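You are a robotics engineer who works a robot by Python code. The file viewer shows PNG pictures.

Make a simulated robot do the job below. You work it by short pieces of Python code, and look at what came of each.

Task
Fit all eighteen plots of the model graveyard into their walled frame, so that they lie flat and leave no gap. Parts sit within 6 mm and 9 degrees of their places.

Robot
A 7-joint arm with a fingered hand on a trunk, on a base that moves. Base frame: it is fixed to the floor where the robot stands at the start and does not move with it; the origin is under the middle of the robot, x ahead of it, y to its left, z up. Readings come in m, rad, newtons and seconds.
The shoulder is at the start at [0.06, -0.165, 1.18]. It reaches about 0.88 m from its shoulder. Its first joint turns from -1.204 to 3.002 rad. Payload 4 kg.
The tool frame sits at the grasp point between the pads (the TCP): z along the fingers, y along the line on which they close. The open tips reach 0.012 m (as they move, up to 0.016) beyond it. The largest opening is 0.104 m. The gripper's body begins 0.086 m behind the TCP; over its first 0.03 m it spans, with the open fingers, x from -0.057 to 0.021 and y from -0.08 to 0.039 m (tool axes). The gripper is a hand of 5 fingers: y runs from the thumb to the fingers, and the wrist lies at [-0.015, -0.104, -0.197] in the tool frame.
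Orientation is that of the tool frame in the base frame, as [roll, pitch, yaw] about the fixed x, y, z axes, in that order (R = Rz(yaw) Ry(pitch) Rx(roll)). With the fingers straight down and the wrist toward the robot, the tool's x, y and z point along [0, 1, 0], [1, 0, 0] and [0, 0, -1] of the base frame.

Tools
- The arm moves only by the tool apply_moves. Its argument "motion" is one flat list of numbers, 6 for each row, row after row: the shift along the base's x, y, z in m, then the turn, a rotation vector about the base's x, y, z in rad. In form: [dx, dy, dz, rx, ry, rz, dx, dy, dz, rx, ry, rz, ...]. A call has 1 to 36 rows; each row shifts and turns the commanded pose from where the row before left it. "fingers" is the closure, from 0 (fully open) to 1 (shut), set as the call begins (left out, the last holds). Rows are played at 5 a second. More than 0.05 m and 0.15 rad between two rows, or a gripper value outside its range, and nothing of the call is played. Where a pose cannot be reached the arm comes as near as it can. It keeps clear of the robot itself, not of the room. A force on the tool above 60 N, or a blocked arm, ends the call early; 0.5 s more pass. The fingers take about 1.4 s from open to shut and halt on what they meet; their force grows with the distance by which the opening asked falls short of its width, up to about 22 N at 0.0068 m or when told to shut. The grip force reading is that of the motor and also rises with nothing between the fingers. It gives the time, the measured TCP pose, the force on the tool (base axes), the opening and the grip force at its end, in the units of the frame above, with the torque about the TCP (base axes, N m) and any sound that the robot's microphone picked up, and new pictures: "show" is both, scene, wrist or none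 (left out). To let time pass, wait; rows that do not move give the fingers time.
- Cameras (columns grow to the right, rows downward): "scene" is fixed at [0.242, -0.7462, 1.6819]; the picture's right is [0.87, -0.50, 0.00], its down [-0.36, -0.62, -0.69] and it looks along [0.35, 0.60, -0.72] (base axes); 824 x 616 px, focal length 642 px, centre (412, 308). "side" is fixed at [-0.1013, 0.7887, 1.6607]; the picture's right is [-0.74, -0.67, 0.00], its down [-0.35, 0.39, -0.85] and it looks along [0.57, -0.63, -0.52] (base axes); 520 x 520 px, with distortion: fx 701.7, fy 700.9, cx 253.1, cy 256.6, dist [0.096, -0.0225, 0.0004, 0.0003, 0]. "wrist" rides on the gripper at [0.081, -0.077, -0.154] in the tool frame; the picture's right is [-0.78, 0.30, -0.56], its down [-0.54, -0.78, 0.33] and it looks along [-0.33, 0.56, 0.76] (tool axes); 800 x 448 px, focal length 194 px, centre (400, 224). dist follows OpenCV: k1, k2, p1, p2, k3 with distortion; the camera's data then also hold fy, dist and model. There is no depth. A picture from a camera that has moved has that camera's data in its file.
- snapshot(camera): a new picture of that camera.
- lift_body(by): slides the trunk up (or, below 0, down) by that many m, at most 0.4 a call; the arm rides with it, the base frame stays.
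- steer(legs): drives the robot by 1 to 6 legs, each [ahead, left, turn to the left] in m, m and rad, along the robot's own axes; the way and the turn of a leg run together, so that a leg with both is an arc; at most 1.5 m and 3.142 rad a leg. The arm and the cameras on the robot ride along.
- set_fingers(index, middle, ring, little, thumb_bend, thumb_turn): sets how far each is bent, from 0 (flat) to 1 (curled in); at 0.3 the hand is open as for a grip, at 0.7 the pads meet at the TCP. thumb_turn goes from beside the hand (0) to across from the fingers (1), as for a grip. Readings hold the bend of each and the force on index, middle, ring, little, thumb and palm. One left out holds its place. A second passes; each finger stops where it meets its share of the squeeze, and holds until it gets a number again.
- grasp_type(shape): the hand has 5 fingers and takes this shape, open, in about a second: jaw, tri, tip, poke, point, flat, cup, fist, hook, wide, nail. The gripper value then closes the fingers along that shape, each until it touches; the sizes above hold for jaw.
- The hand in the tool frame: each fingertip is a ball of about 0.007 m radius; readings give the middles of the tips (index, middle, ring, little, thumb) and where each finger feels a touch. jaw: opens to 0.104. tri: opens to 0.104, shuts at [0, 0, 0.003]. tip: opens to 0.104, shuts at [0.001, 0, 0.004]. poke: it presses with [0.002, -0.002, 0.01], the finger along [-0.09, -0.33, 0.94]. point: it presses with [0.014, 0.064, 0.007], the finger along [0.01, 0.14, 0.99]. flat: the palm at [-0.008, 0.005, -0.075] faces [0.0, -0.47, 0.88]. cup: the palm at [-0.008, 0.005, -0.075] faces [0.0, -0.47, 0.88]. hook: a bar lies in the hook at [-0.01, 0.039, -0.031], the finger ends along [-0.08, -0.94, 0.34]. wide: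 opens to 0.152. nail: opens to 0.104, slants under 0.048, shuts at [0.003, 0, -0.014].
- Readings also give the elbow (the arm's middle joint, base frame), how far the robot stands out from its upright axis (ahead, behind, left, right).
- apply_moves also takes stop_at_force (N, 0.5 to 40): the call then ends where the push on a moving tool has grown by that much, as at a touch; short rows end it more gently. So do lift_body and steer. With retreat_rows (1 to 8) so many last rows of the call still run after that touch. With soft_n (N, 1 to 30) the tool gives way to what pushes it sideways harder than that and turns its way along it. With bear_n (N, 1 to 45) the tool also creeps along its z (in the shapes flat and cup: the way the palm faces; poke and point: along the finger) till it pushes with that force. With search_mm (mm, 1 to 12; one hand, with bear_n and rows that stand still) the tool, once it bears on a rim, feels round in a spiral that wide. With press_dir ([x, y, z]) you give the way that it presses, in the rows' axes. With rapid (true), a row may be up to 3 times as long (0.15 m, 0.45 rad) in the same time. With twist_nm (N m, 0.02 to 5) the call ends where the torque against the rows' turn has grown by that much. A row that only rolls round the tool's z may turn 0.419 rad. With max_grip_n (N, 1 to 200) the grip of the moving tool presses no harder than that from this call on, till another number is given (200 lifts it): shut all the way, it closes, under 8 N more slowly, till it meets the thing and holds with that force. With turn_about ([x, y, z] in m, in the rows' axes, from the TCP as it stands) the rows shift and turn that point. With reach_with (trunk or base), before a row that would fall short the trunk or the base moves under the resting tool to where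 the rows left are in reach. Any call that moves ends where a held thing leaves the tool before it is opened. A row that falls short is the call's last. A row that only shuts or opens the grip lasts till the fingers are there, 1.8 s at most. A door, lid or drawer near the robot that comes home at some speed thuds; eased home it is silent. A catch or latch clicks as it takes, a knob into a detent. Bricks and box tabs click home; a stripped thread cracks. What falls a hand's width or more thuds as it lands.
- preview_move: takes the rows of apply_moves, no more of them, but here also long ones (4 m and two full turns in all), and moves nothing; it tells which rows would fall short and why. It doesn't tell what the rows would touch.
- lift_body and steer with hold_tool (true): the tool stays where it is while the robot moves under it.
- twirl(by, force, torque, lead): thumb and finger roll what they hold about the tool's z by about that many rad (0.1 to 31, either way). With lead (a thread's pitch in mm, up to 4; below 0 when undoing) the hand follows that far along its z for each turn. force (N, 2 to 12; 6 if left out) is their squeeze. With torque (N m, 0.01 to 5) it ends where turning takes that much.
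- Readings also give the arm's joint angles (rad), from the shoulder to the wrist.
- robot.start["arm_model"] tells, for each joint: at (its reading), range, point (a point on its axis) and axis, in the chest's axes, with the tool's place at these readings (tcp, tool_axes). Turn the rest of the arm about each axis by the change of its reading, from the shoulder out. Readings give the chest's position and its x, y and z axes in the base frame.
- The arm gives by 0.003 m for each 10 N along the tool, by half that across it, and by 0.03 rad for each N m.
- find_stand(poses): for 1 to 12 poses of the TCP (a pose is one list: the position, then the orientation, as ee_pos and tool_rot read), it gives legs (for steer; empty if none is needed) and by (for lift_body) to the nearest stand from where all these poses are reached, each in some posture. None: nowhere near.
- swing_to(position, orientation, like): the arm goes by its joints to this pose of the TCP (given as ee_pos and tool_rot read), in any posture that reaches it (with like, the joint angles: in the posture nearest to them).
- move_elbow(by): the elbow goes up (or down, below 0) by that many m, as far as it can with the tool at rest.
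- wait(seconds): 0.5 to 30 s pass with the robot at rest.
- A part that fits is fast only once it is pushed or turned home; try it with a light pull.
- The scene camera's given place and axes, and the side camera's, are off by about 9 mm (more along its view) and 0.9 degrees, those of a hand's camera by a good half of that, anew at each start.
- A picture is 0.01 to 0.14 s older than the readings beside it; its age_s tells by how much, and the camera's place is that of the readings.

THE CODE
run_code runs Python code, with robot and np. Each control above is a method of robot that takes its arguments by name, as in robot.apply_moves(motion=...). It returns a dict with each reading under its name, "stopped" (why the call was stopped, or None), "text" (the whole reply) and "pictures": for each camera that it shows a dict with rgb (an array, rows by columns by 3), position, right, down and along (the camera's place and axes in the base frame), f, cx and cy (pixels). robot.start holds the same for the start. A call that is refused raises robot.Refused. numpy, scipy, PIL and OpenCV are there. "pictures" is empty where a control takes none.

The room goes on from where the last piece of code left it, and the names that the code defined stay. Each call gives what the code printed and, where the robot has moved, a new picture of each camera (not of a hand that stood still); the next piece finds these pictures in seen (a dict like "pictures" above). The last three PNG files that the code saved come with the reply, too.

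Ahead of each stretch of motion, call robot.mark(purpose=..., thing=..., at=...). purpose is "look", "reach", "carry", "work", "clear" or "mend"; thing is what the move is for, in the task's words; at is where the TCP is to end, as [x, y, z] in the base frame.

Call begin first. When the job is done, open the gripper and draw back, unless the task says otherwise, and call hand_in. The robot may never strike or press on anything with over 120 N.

Request:
begin()

```text
The code runs in /workdir/runs/start0.
time: 0.0
ee_pos: [0.407, -0.3274, 1.0763]
tool_rot: [-3.14, -0.002, 1.571]
contact_force: [0.4, 0.6, 0.0]
moment: [0.0, -0.01, 0.0]
width: 0.1036
grip_force: 0.0
shape: jaw
bend: [0.3, 0.3, 0.3, 0.3, 0.3, 0.97]
finger forces: [0.0, 0.0, 0.0, 0.0, 0.1, 0.0]
fingertips: [[0.0061, 0.058, 0.0033], [-0.0113, 0.0595, 0.0041], [-0.0285, 0.0589, -0.0003], [-0.0429, 0.057, -0.0193], [0.0005, -0.0584, 0.0019]]
joint angles: [0.508, 1.972, -0.367, 2.281, 1.566, -0.932, 0.665]
elbow: [0.0166, -0.4813, 1.2989]
trunk travel left (down, up): [-0.675, 0.235]
robot x, y, heading: [0.0007, 0.001, -0.002]
stands out: [0.482, 0.24, 0.24, 0.563]
chest position: [0.0015, -0.004, 1.1788]
chest axes: [[1.0, 0.0, -0.0008], [0.0, 1.0, 0.0036], [0.0008, -0.0036, 1.0]]
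at 0 s; pictures: scene, wrist, side
```

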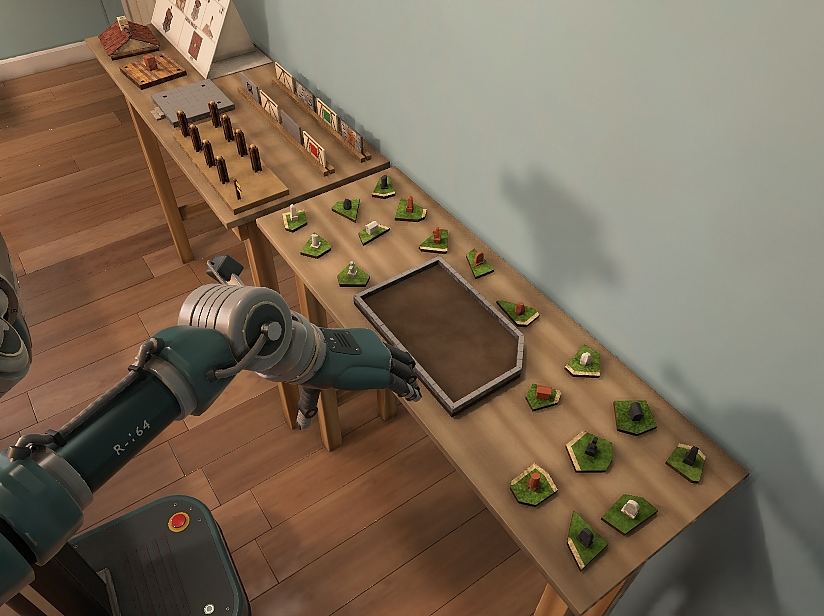

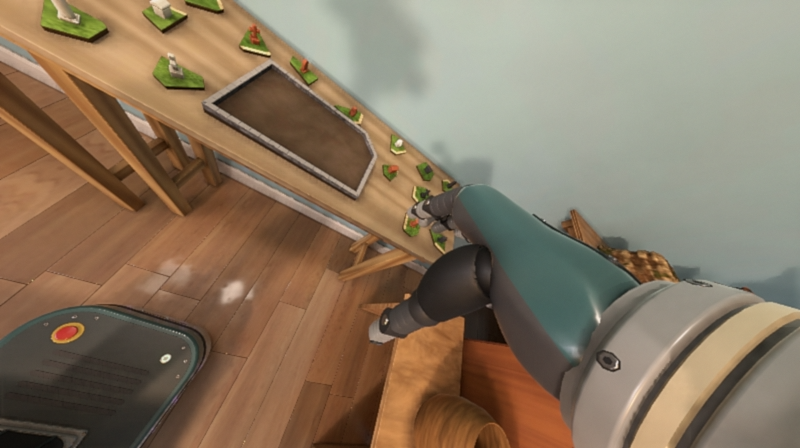

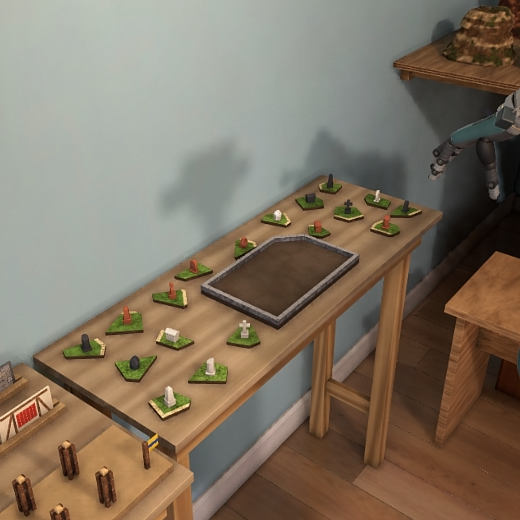

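```python
import numpy as np, cv2, os, pickle
from PIL import Image
print(os.getcwd())
S=robot.start
print(S.keys())
for k,v in S.items():
    if k not in('pictures','text'): print(k, v)
for k,p in S['pictures'].items():
    print(k,{a:(b if a!='rgb' else b.shape) for a,b in p.items()})
    Image.fromarray(p['rgb']).save(f'start_{k}.png')
im=Image.fromarray(S['pictures']['scene']['rgb'])
im.crop((260,160,560,420)).resize((1500,1300),Image.LANCZOS).save('a.png')
im.crop((480,320,760,600)).resize((1400,1400),Image.LANCZOS).save('b.png')
im=Image.fromarray(S['pictures']['side']['rgb'])
im.crop((30,160,450,440)).resize((1680,1120),Image.LANCZOS).save('c.png')
```

```text
/workdir/runs/start0
dict_keys(['stopped', 'text', 'time', 'ee_pos', 'tool_rot', 'contact_force', 'moment', 'width', 'grip_force', 'shape', 'bend', 'finger forces', 'fingertips', 'joint angles', 'elbow', 'trunk travel left (down, up)', 'robot x, y, heading', 'stands out', 'chest position', 'chest axes', 'pictures', 'arm_model'])
stopped None
time 0.0
ee_pos [0.407, -0.3274, 1.0763]
tool_rot [-3.14, -0.002, 1.571]
contact_force [0.4, 0.6, 0.0]
moment [0.0, -0.01, 0.0]
width 0.1036
grip_force 0.0
shape jaw
bend [0.3, 0.3, 0.3, 0.3, 0.3, 0.97]
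finger forces [0.0, 0.0, 0.0, 0.0, 0.1, 0.0]
fingertips [[0.0061, 0.058, 0.0033], [-0.0113, 0.0595, 0.0041], [-0.0285, 0.0589, -0.0003], [-0.0429, 0.057, -0.0193], [0.0005, -0.0584, 0.0019]]
joint angles [0.508, 1.972, -0.367, 2.281, 1.566, -0.932, 0.665]
elbow [0.0166, -0.4813, 1.2989]
trunk travel left (down, up) [-0.675, 0.235]
robot x, y, heading [0.0007, 0.001, -0.002]
stands out [0.482, 0.24, 0.24, 0.563]
chest position [0.0015, -0.004, 1.1788]
chest axes [[1.0, 0.0, -0.0008], [0.0, 1.0, 0.0036], [0.0008, -0.0036, 1.0]]
arm_model {'at': [0.50859, 1.97292, -0.36669, 2.28202, 1.56504, -0.93183, 0.66497], 'range': [[-1.15192, 2.96706], [-0.40143, 2.56563], [-2.56563, 2.56563], [0.03491, 2.51327], [-2.86234, 2.86234], [-2.00713, 2.00713], [-3.00197, 3.00197]], 'point': [[0.059, -0.0907, 0.0003], [0.059, -0.1607, 0.0005], [0.0395, -0.2544, 0.0357], [0.0136, -0.476, 0.1212], [0.1119, -0.4411, 0.1186], [0.2999, -0.3336, 0.0972], [0.3331, -0.3339, 0.0534]], 'axis': [[0.0, -1.0, 0.0036], [-0.873, -0.0018, -0.4877], [-0.1909, -0.919, 0.345], [-0.106, 0.3687, 0.9235], [0.8639, 0.494, -0.098], [0.4917, -0.7853, 0.3762], [0.6026, -0.005, -0.798]], 'slides': [False, False, False, False, False, False, False], 'tcp': [0.4046, -0.3198, -0.1], 'tool_axes': [[0.0009, 1.0, -0.0056], [1.0, -0.0009, 0.001], [0.001, -0.0056, -1.0]]}
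scene {'position': array([ 0.242 , -0.7462,  1.6819]), 'right': array([ 0.8652, -0.5014,  0.    ]), 'down': array([-0.3606, -0.6222, -0.6949]), 'along': array([ 0.3484,  0.6012, -0.7191]), 'f': 641.9, 'cx': 412.0, 'cy': 308.0, 'age_s': 0.064, 'rgb': (616, 824, 3)}
wrist {'position': array([ 0.3279, -0.2464,  1.2312]), 'right': array([ 0.2963, -0.7777,  0.5544]), 'down': array([-0.7775, -0.5335, -0.333 ]), 'along': array([ 0.5547, -0.3323, -0.7628]), 'f': 194.2, 'cx': 400.0, 'cy': 224.0, 'age_s': 0.027, 'rgb': (448, 800, 3)}
side {'position': array([-0.1013,  0.7887,  1.6607]), 'right': array([-0.7404, -0.6721,  0.    ]), 'down': array([-0.3522,  0.388 , -0.8517]), 'along': array([ 0.5725, -0.6307, -0.524 ]), 'f': 701.7, 'cx': 253.1, 'cy': 256.6, 'fy': 700.9, 'dist': array([ 0.096 , -0.0225,  0.0004,  0.0003,  0.    ]), 'model': 'radial', 'age_s': 0.114, 'rgb': (520, 520, 3)}
at 0 s; pictures: a.png, b.png, c.png
```

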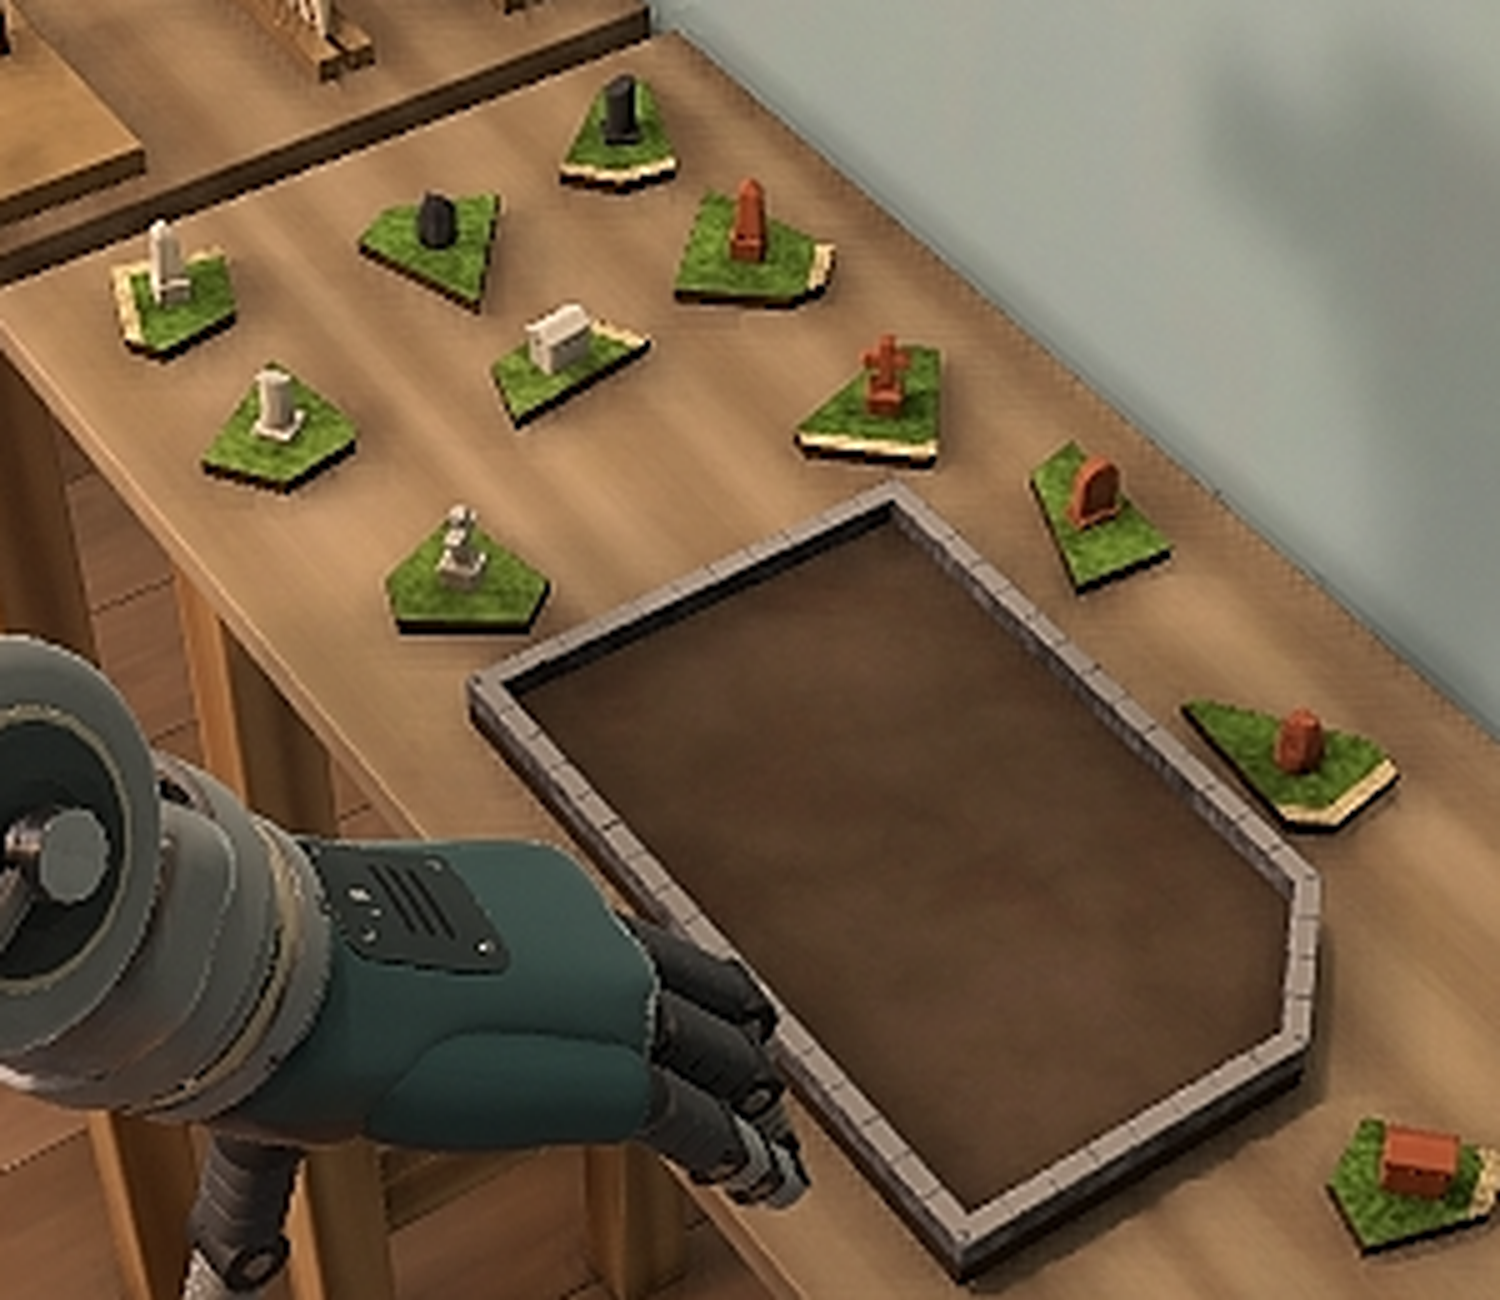

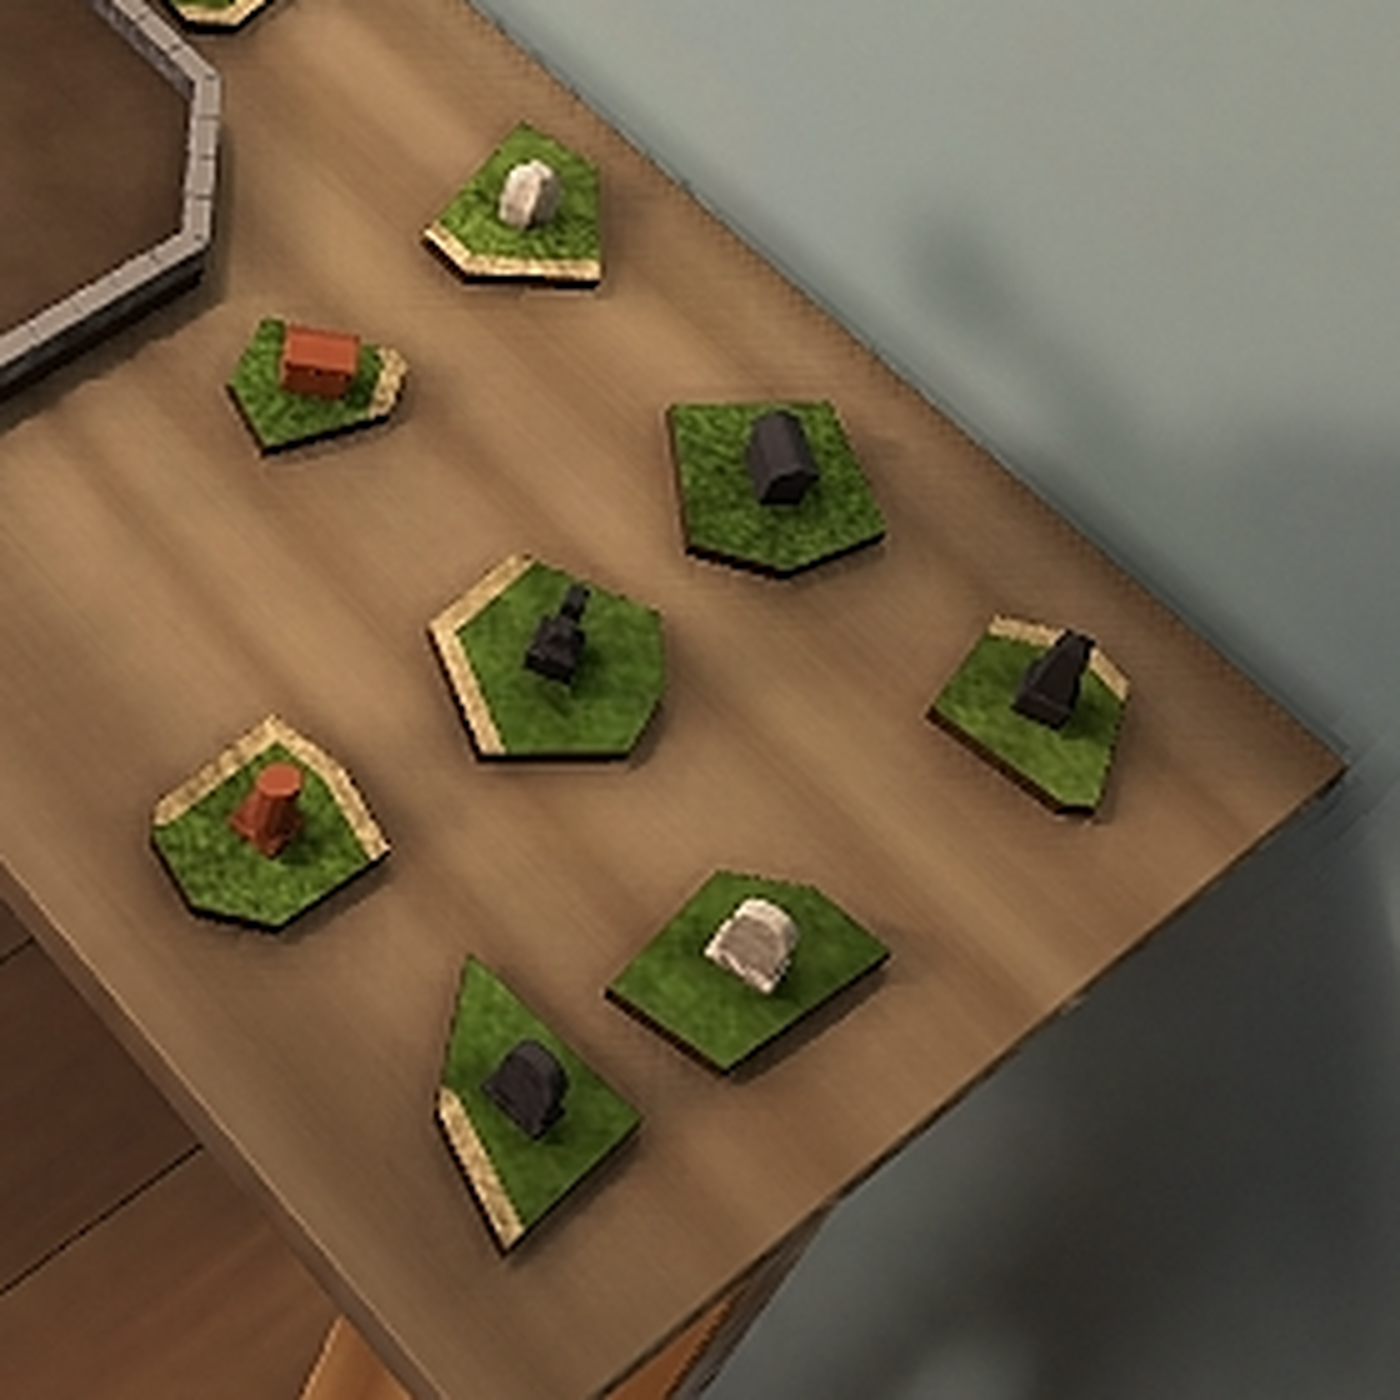

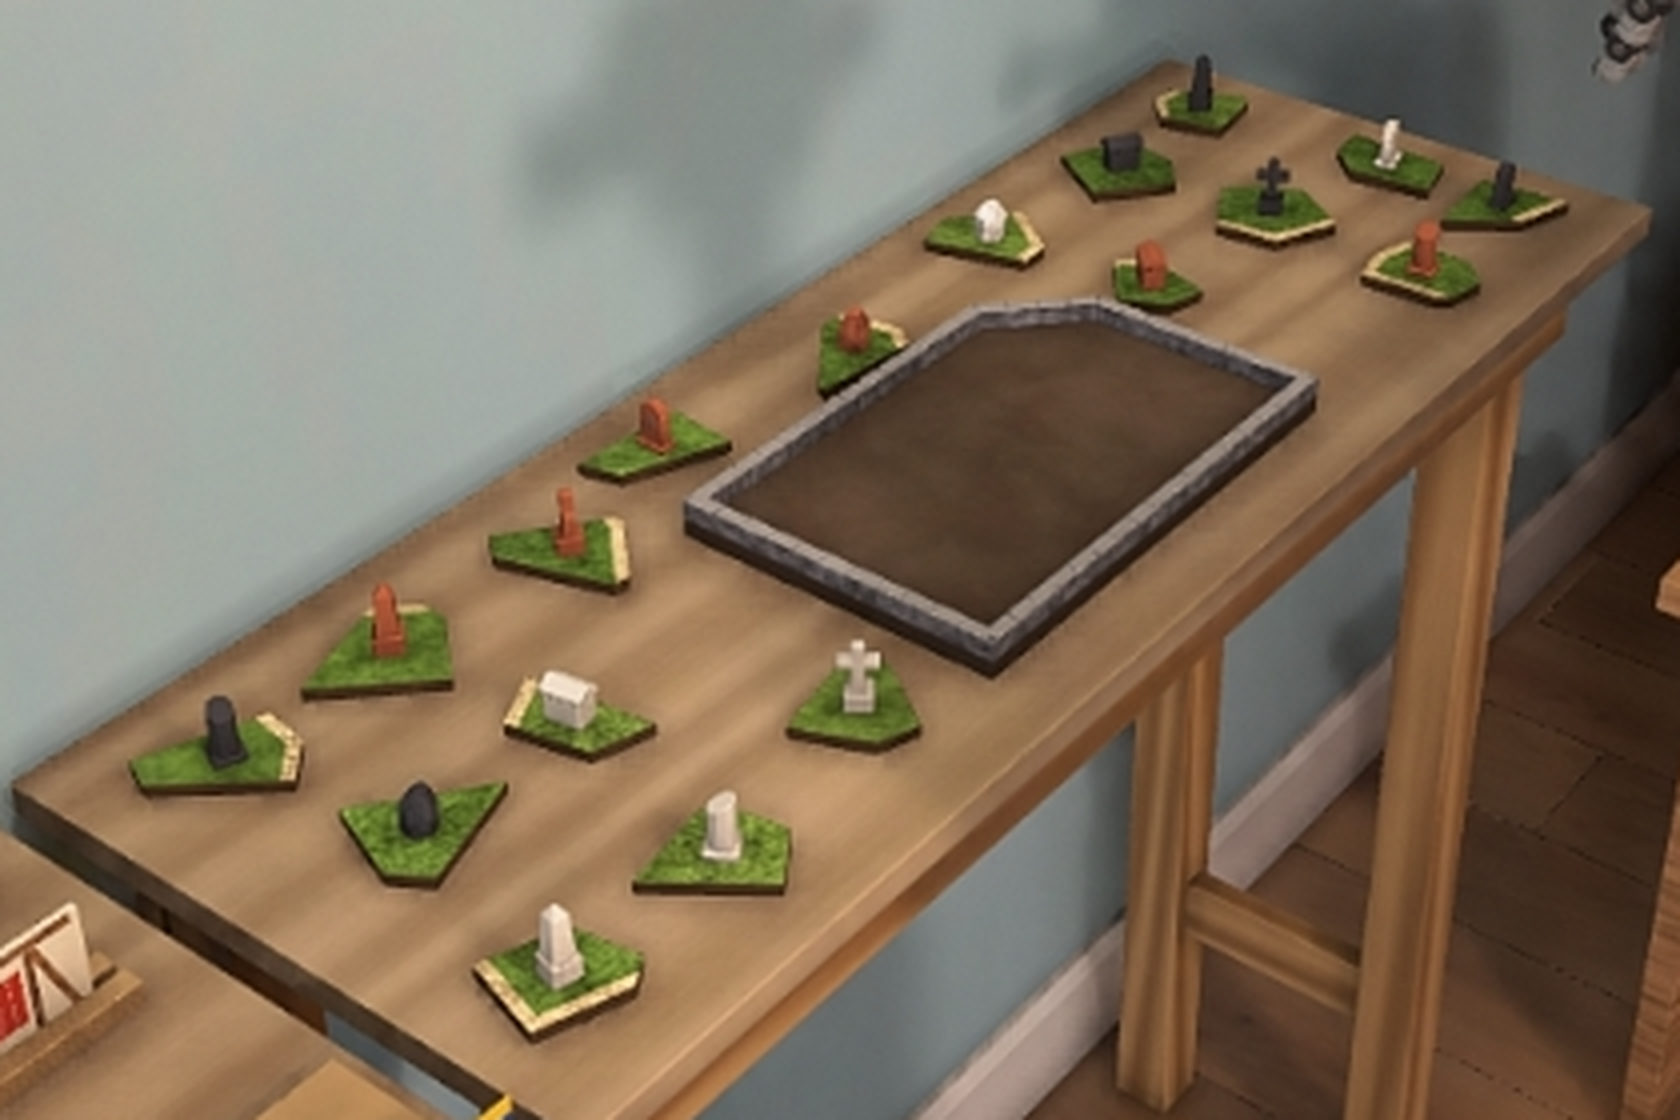

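```python
import time
def snap(c):
    r=robot.snapshot(camera=c); return r['pictures'][c]
ims={c:[snap(c) for i in range(6)] for c in ('scene','side','wrist')}
for c in ims:
    a=np.array([p['rgb'] for p in ims[c]],float)
    print(c,a.std(0).mean(), np.abs(a[0]-S['pictures'][c]['rgb']).mean(), [p['age_s'] for p in ims[c]])
r=robot.snapshot(camera='scene'); print(r['text'])
```

```text
scene 0.6605467817459506 0.8013609570041609 [0.064, 0.064, 0.064, 0.064, 0.064, 0.064]
side 0.6628126029107343 1.0300887573964497 [0.114, 0.114, 0.114, 0.114, 0.114, 0.114]
wrist 9.188667304946115 14.797989211309524 [0.027, 0.027, 0.027, 0.027, 0.027, 0.027]
taken
at 0 s; pictures: none, as the robot has not moved
```

```python
def avg(c,n=8):
    L=[snap(c) for i in range(n)]
    p=dict(L[0]); p['rgb']=np.mean([q['rgb'] for q in L],0); return p
A0={c:avg(c,16) for c in ('scene','side','wrist')}
pickle.dump(A0,open('A0.pkl','wb'))
def u8(a): return np.clip(a,0,255).round().astype(np.uint8)
im=Image.fromarray(u8(A0['wrist']['rgb'])); im.resize((1600,896),Image.LANCZOS).save('a.png')
for q in ims['wrist'][:3]: print(q['position'],q['along'],q['rgb'].mean((0,1)))
Image.fromarray(np.vstack([ims['wrist'][0]['rgb'],ims['wrist'][1]['rgb']])).save('b.png')
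```

```text
[ 0.3279 -0.2464  1.2312] [ 0.5547 -0.3323 -0.7628] [127.22492188 111.00388951  90.89075614]
[ 0.3279 -0.2464  1.2312] [ 0.5547 -0.3323 -0.7628] [131.92734933 115.1623856   94.38084821]
[ 0.3279 -0.2464  1.2312] [ 0.5547 -0.3323 -0.7628] [142.9625279  124.93197824 102.5805385 ]
at 0 s; pictures: a.png, b.png
```

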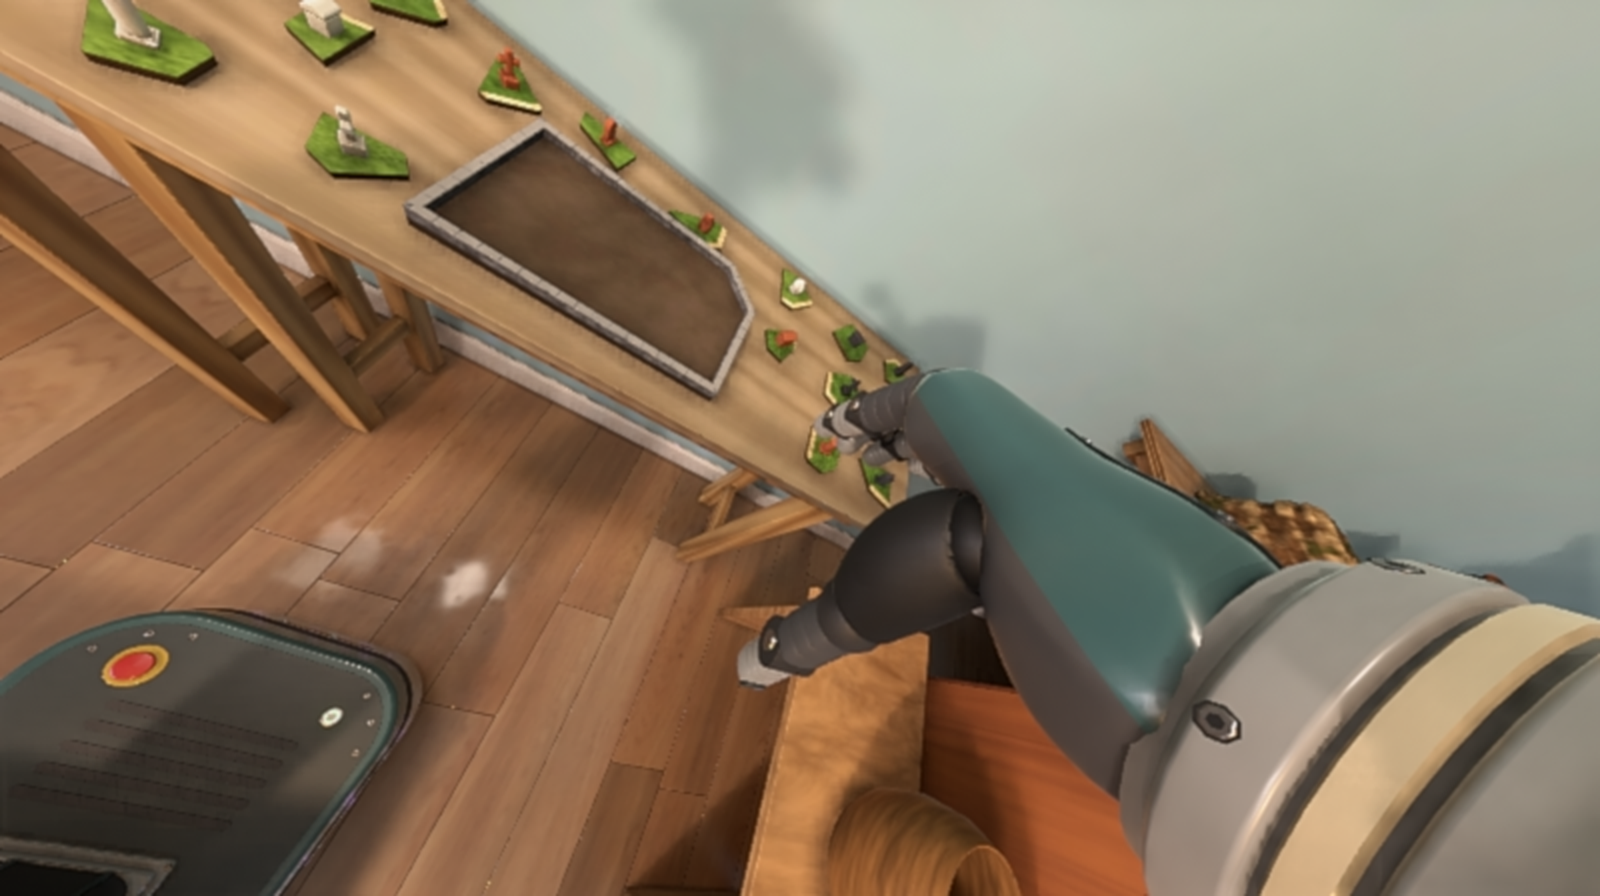

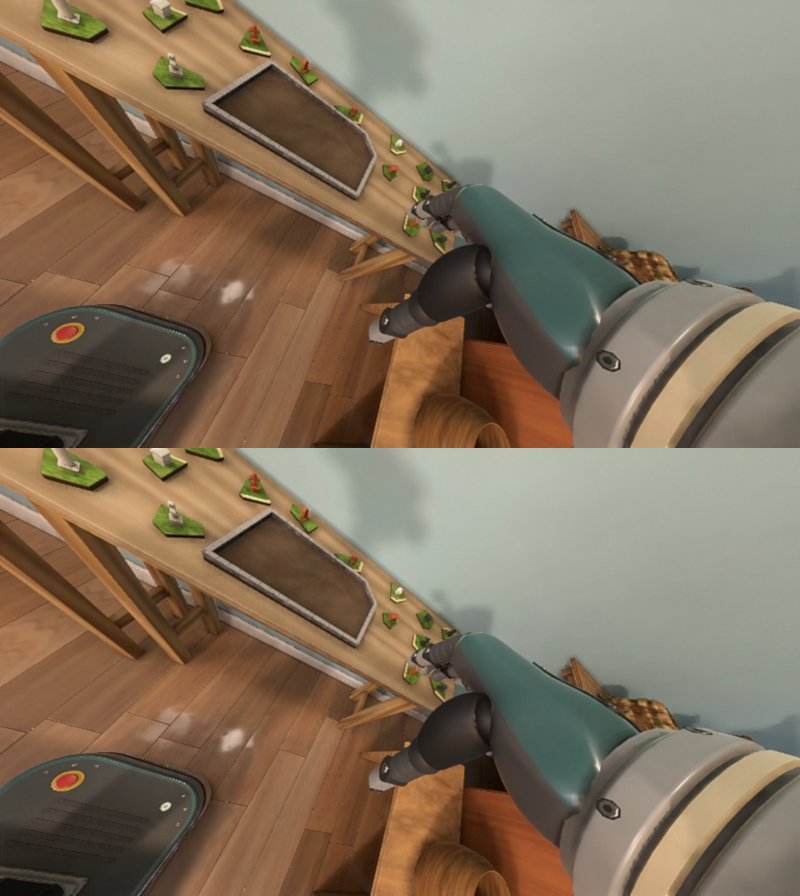

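```python
from scipy.spatial.transform import Rotation as Rot
from scipy.optimize import least_squares
from PIL import ImageDraw, ImageFont
class Cam:
    def __init__(s,p=None):
        if p is None: return
        s.pos=np.array(p['position'],float); R=np.array([p['right'],p['down'],p['along']],float)
        U,_,V=np.linalg.svd(R); s.R=U@V
        s.fx=p['f']; s.fy=p.get('fy',p['f']); s.cx=p['cx']; s.cy=p['cy']; s.d=np.array(p['dist'],float) if 'dist' in p else None
    def copy(s):
        c=Cam(); c.__dict__.update(s.__dict__); return c
    def pert(s,x):
        c=s.copy(); c.pos=s.pos+x[:3]; c.R=s.R@Rot.from_rotvec(x[3:6]).as_matrix().T; return c
    def proj(s,P):
        P=np.asarray(P,float); q=(P-s.pos)@s.R.T; x=q[...,0]/q[...,2]; y=q[...,1]/q[...,2]
        if s.d is not None:
            k1,k2,p1,p2,k3=s.d; r2=x*x+y*y; f=1+k1*r2+k2*r2**2+k3*r2**3
            x,y=x*f+2*p1*x*y+p2*(r2+2*x*x), y*f+p1*(r2+2*y*y)+2*p2*x*y
        # pixel index coords (centre of pixel i is i): continuous coords minus 0.5
        return np.stack([x*s.fx+s.cx-0.5,y*s.fy+s.cy-0.5],-1)
    def ray(s,uv):
        uv=np.asarray(uv,float); x=(uv[...,0]+0.5-s.cx)/s.fx; y=(uv[...,1]+0.5-s.cy)/s.fy
        if s.d is not None:
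            k1,k2,p1,p2,k3=s.d; x0,y0=x.copy(),y.copy()
            for i in range(10):
                r2=x*x+y*y; f=1+k1*r2+k2*r2**2+k3*r2**3
                x,y=(x0-2*p1*x*y-p2*(r2+2*x*x))/f,(y0-p1*(r2+2*y*y)-2*p2*x*y)/f
        d=np.stack([x,y,np.ones_like(x)],-1)@s.R
        return d/np.linalg.norm(d,axis=-1,keepdims=True)
    def onz(s,uv,z):
        d=s.ray(uv); t=(z-s.pos[2])/d[...,2]; return s.pos+d*t[...,None]
def tri(cams,uvs):
    A=np.zeros((3,3));b=np.zeros(3)
    for c,uv in zip(cams,uvs):
        d=c.ray(uv); M=np.eye(3)-np.outer(d,d); A+=M; b+=M@c.pos
    P=np.linalg.solve(A,b); return P,[np.round(c.proj(P)-uv,1) for c,uv in zip(cams,uvs)]
C0={c:Cam(A0[c]) for c in A0}
def fa(x,y): return np.array([260+x/5-0.5,160+y/5-0.5])
def fb(x,y): return np.array([480+x/5-0.5,320+y/5-0.5])
def fc(x,y): return np.array([30+x/4-0.5,160+y/4-0.5])
def fw(x,y): return np.array([x/2-0.5,y/2-0.5])
corr={'FLo':(fa(467,680),fc(993,648),fw(405,207)),'BLo':(fa(893,478),fc(684,505),fw(541,119)),'FRo':(fa(962,1248),fc(1319,380),fw(715,394)),
'BR1':(fa(1321,875),fc(972,306),fw(733,268)),'BR2':(fa(1311,1044),fc(1102,296),fw(753,314)),
'tBL':(fa(678,30),fc(12,785),None),'tBR':(fb(1348,765),fc(1168,60),None)}
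for k,v in corr.items():
    cs=[C0['scene'],C0['side'],C0['wrist']]
    print(k,*tri(cs[:2],v[:2]))
    if v[2] is not None: print('   ',*tri(cs,v))
```

```text
FLo [ 0.55451703 -0.00380089  0.88711779] [array([ 0.6, -0.7]), array([0.7, 0.6])]
    [ 0.55436243 -0.00372249  0.88706363] [array([ 0.5, -0.7]), array([0.7, 0.7]), array([ 0.2, -0.1])]
BLo [0.74003141 0.01155834 0.88856568] [array([ 0.7, -1. ]), array([0.8, 0.8])]
    [0.73969468 0.01171602 0.88800809] [array([ 0.5, -0.8]), array([0.8, 1.2]), array([ 0.3, -0.5])]
FRo [ 0.57608813 -0.29406874  0.88897028] [array([ 1.4, -1.7]), array([1.2, 1. ])]
    [ 0.57515213 -0.28891345  0.88797364] [array([-1.1, -3.5]), array([0.1, 2.5]), array([3., 1.])]
BR1 [ 0.75920051 -0.22818188  0.89008809] [array([ 1.4, -1.9]), array([1.2, 1.3])]
    [ 0.75771025 -0.22549182  0.88757589] [array([-0.5, -1.6]), array([0.9, 3. ]), array([ 2.3, -0.9])]
BR2 [ 0.71299827 -0.28421835  0.89055431] [array([ 1.5, -2. ]), array([1.3, 1.2])]
    [ 0.71161768 -0.27912634  0.88837372] [array([-1.4, -3. ]), array([0.3, 3.2]), array([3.1, 0.3])]
tBL [0.82642408 0.33592895 0.86767995] [array([-0.1,  0.1]), array([-0.1, -0.1])]
tBR [ 0.89322636 -0.58351403  0.87049953] [array([ 3., -4.]), array([1.8, 2. ])]
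at 0 s; pictures: none, as the robot has not moved
```

```python
names=['scene','side','wrist']
keys=list(corr)
P0=np.array([tri([C0['scene'],C0['side']],corr[k][:2])[0] for k in keys])
def res(x):
    cs=[C0[n].pert(x[6*i:6*i+6]) for i,n in enumerate(names)]
    P=x[18:].reshape(-1,3); r=[]
    for k,p in zip(keys,P):
        for c,uv in zip(cs,corr[k]):
            if uv is not None: r+=list((c.proj(p)-uv)/0.5)
    for i,s in enumerate((1,1,0.55)):
        r+=list(x[6*i:6*i+3]/(0.0055*s))+list(x[6*i+3:6*i+6]/(0.009*s))
    r+=list((P[1:5,2]-P[0,2])/0.0002)+[(P[5,2]-P[6,2])/0.0002]
    return np.array(r)
o=least_squares(res,np.r_[np.zeros(18),P0.ravel()],x_scale=0.001)
print(o.cost,o.x[:18].reshape(3,6).round(4)); print(dict(zip(keys,o.x[18:].reshape(-1,3).round(4).tolist())))
C1={n:C0[n].pert(o.x[6*i:6*i+6]) for i,n in enumerate(names)}
def rect(img,cam,z,x0,x1,y0,y1,s):
    # picture: right = -y, up = +x
    ys=y1-(np.arange(int(round((y1-y0)/s)))+.5)*s; xs=x1-(np.arange(int(round((x1-x0)/s)))+.5)*s
    Y,X=np.meshgrid(ys,xs); uv=cam.proj(np.stack([X,Y,np.full_like(X,z)],-1)).astype(np.float32)
    return u8(cv2.remap(np.asarray(img,np.float32),uv[...,0],uv[...,1],cv2.INTER_CUBIC))
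for n,f in(('scene','a.png'),('side','b.png')):
    Image.fromarray(rect(A0[n]['rgb'],C1[n],0.876,0.48,0.92,-0.64,0.36,0.0005)).save(f)
```

```text
11.305114292513235 [[ 0.0027  0.0066  0.0001 -0.0117 -0.0013 -0.0006]
 [ 0.0024  0.0039  0.0009  0.0107  0.0054 -0.0001]
 [-0.0015 -0.0032 -0.0003 -0.0081  0.0031  0.0029]]
{'FLo': [0.5602, 0.0009, 0.87], 'BLo': [0.7488, 0.0164, 0.8701], 'FRo': [0.5826, -0.2902, 0.87], 'BR1': [0.7679, -0.2249, 0.87], 'BR2': [0.7217, -0.2801, 0.8701], 'tBL': [0.8366, 0.3425, 0.8477], 'tBR': [0.906, -0.5846, 0.8477]}
at 0 s; pictures: a.png, b.png
```

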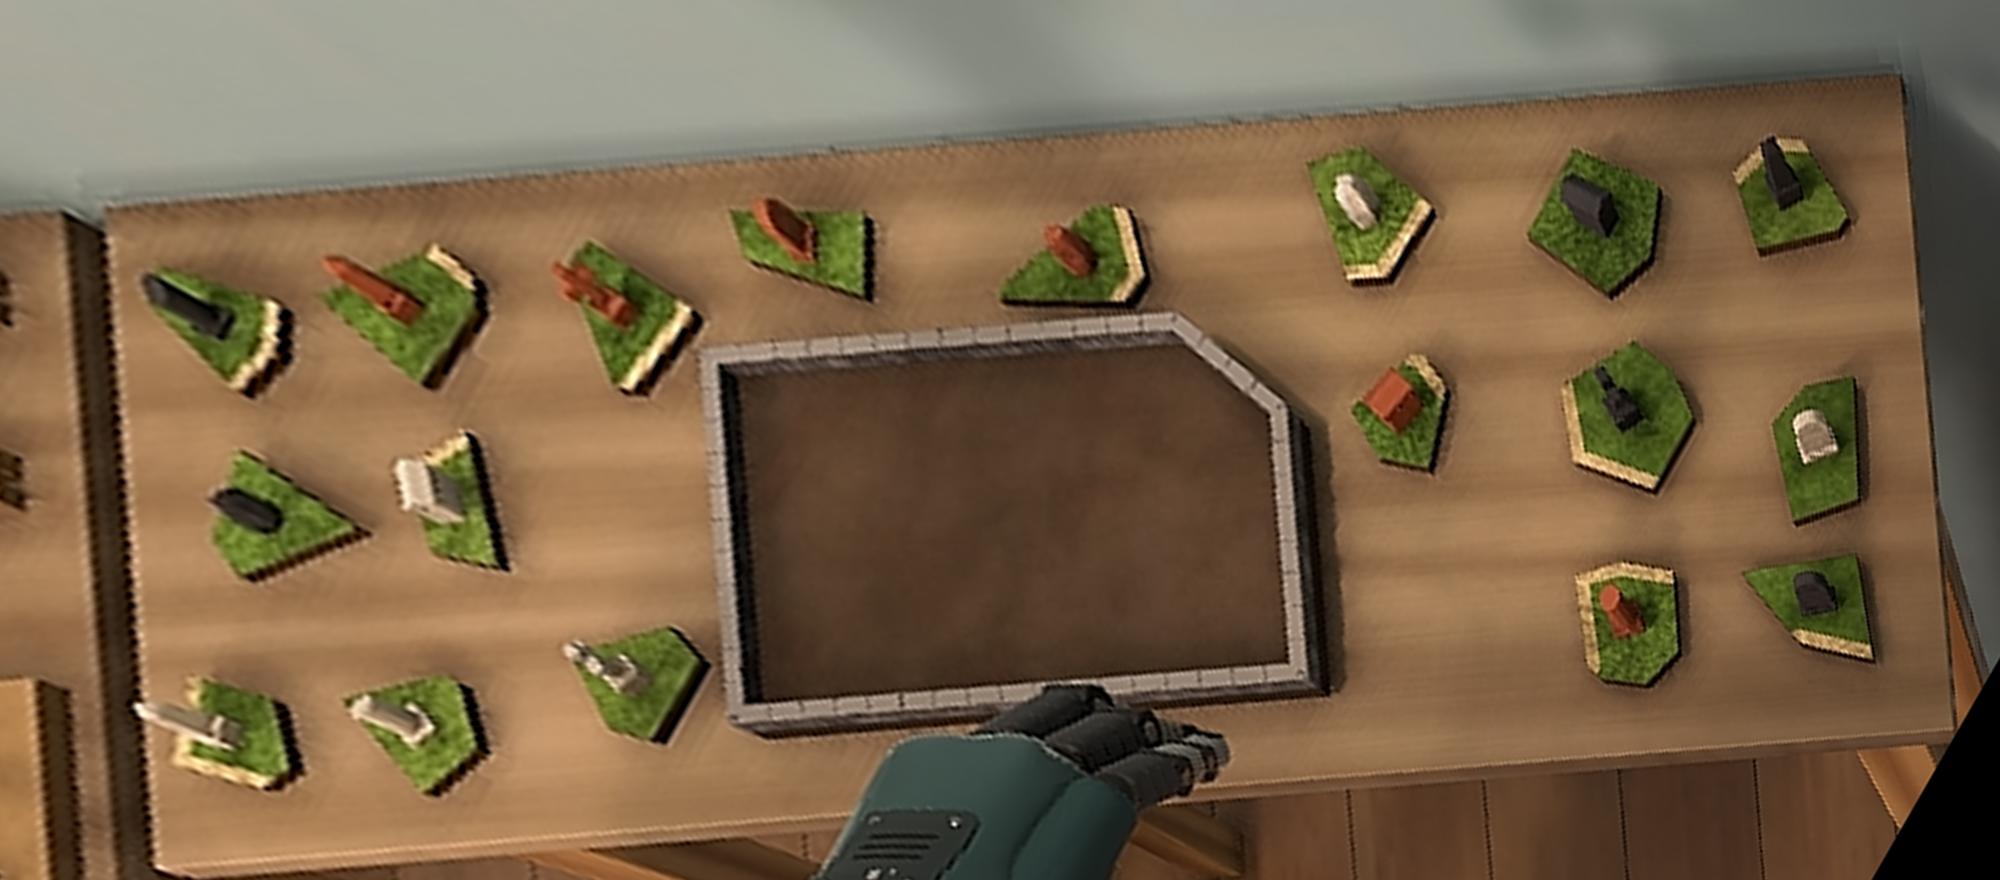

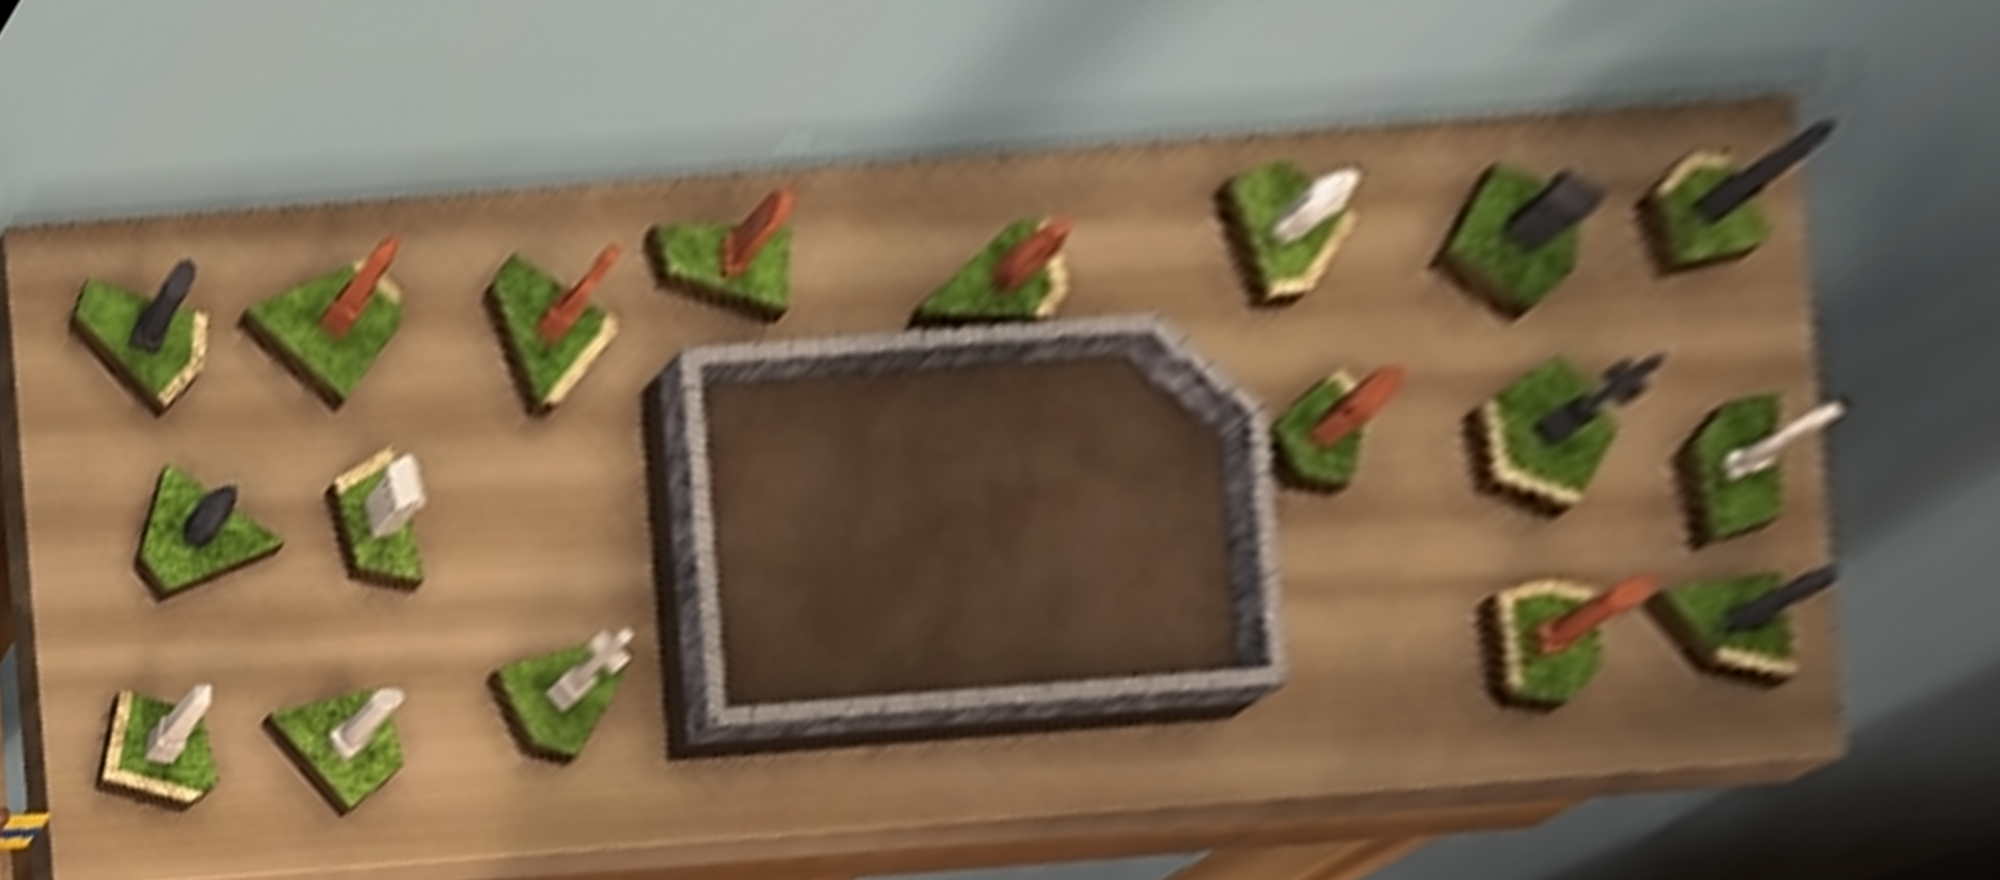

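```python
zt=0.856
X0,X1,Y0,Y1=0.50,0.93,-0.62,0.38
for n,f in(('scene','a.png'),('side','b.png')):
    Image.fromarray(rect(A0[n]['rgb'],C1[n],zt,X0,X1,Y0,Y1,0.0005)).save(f)
```

```text
at 0 s; pictures: a.png, b.png
```

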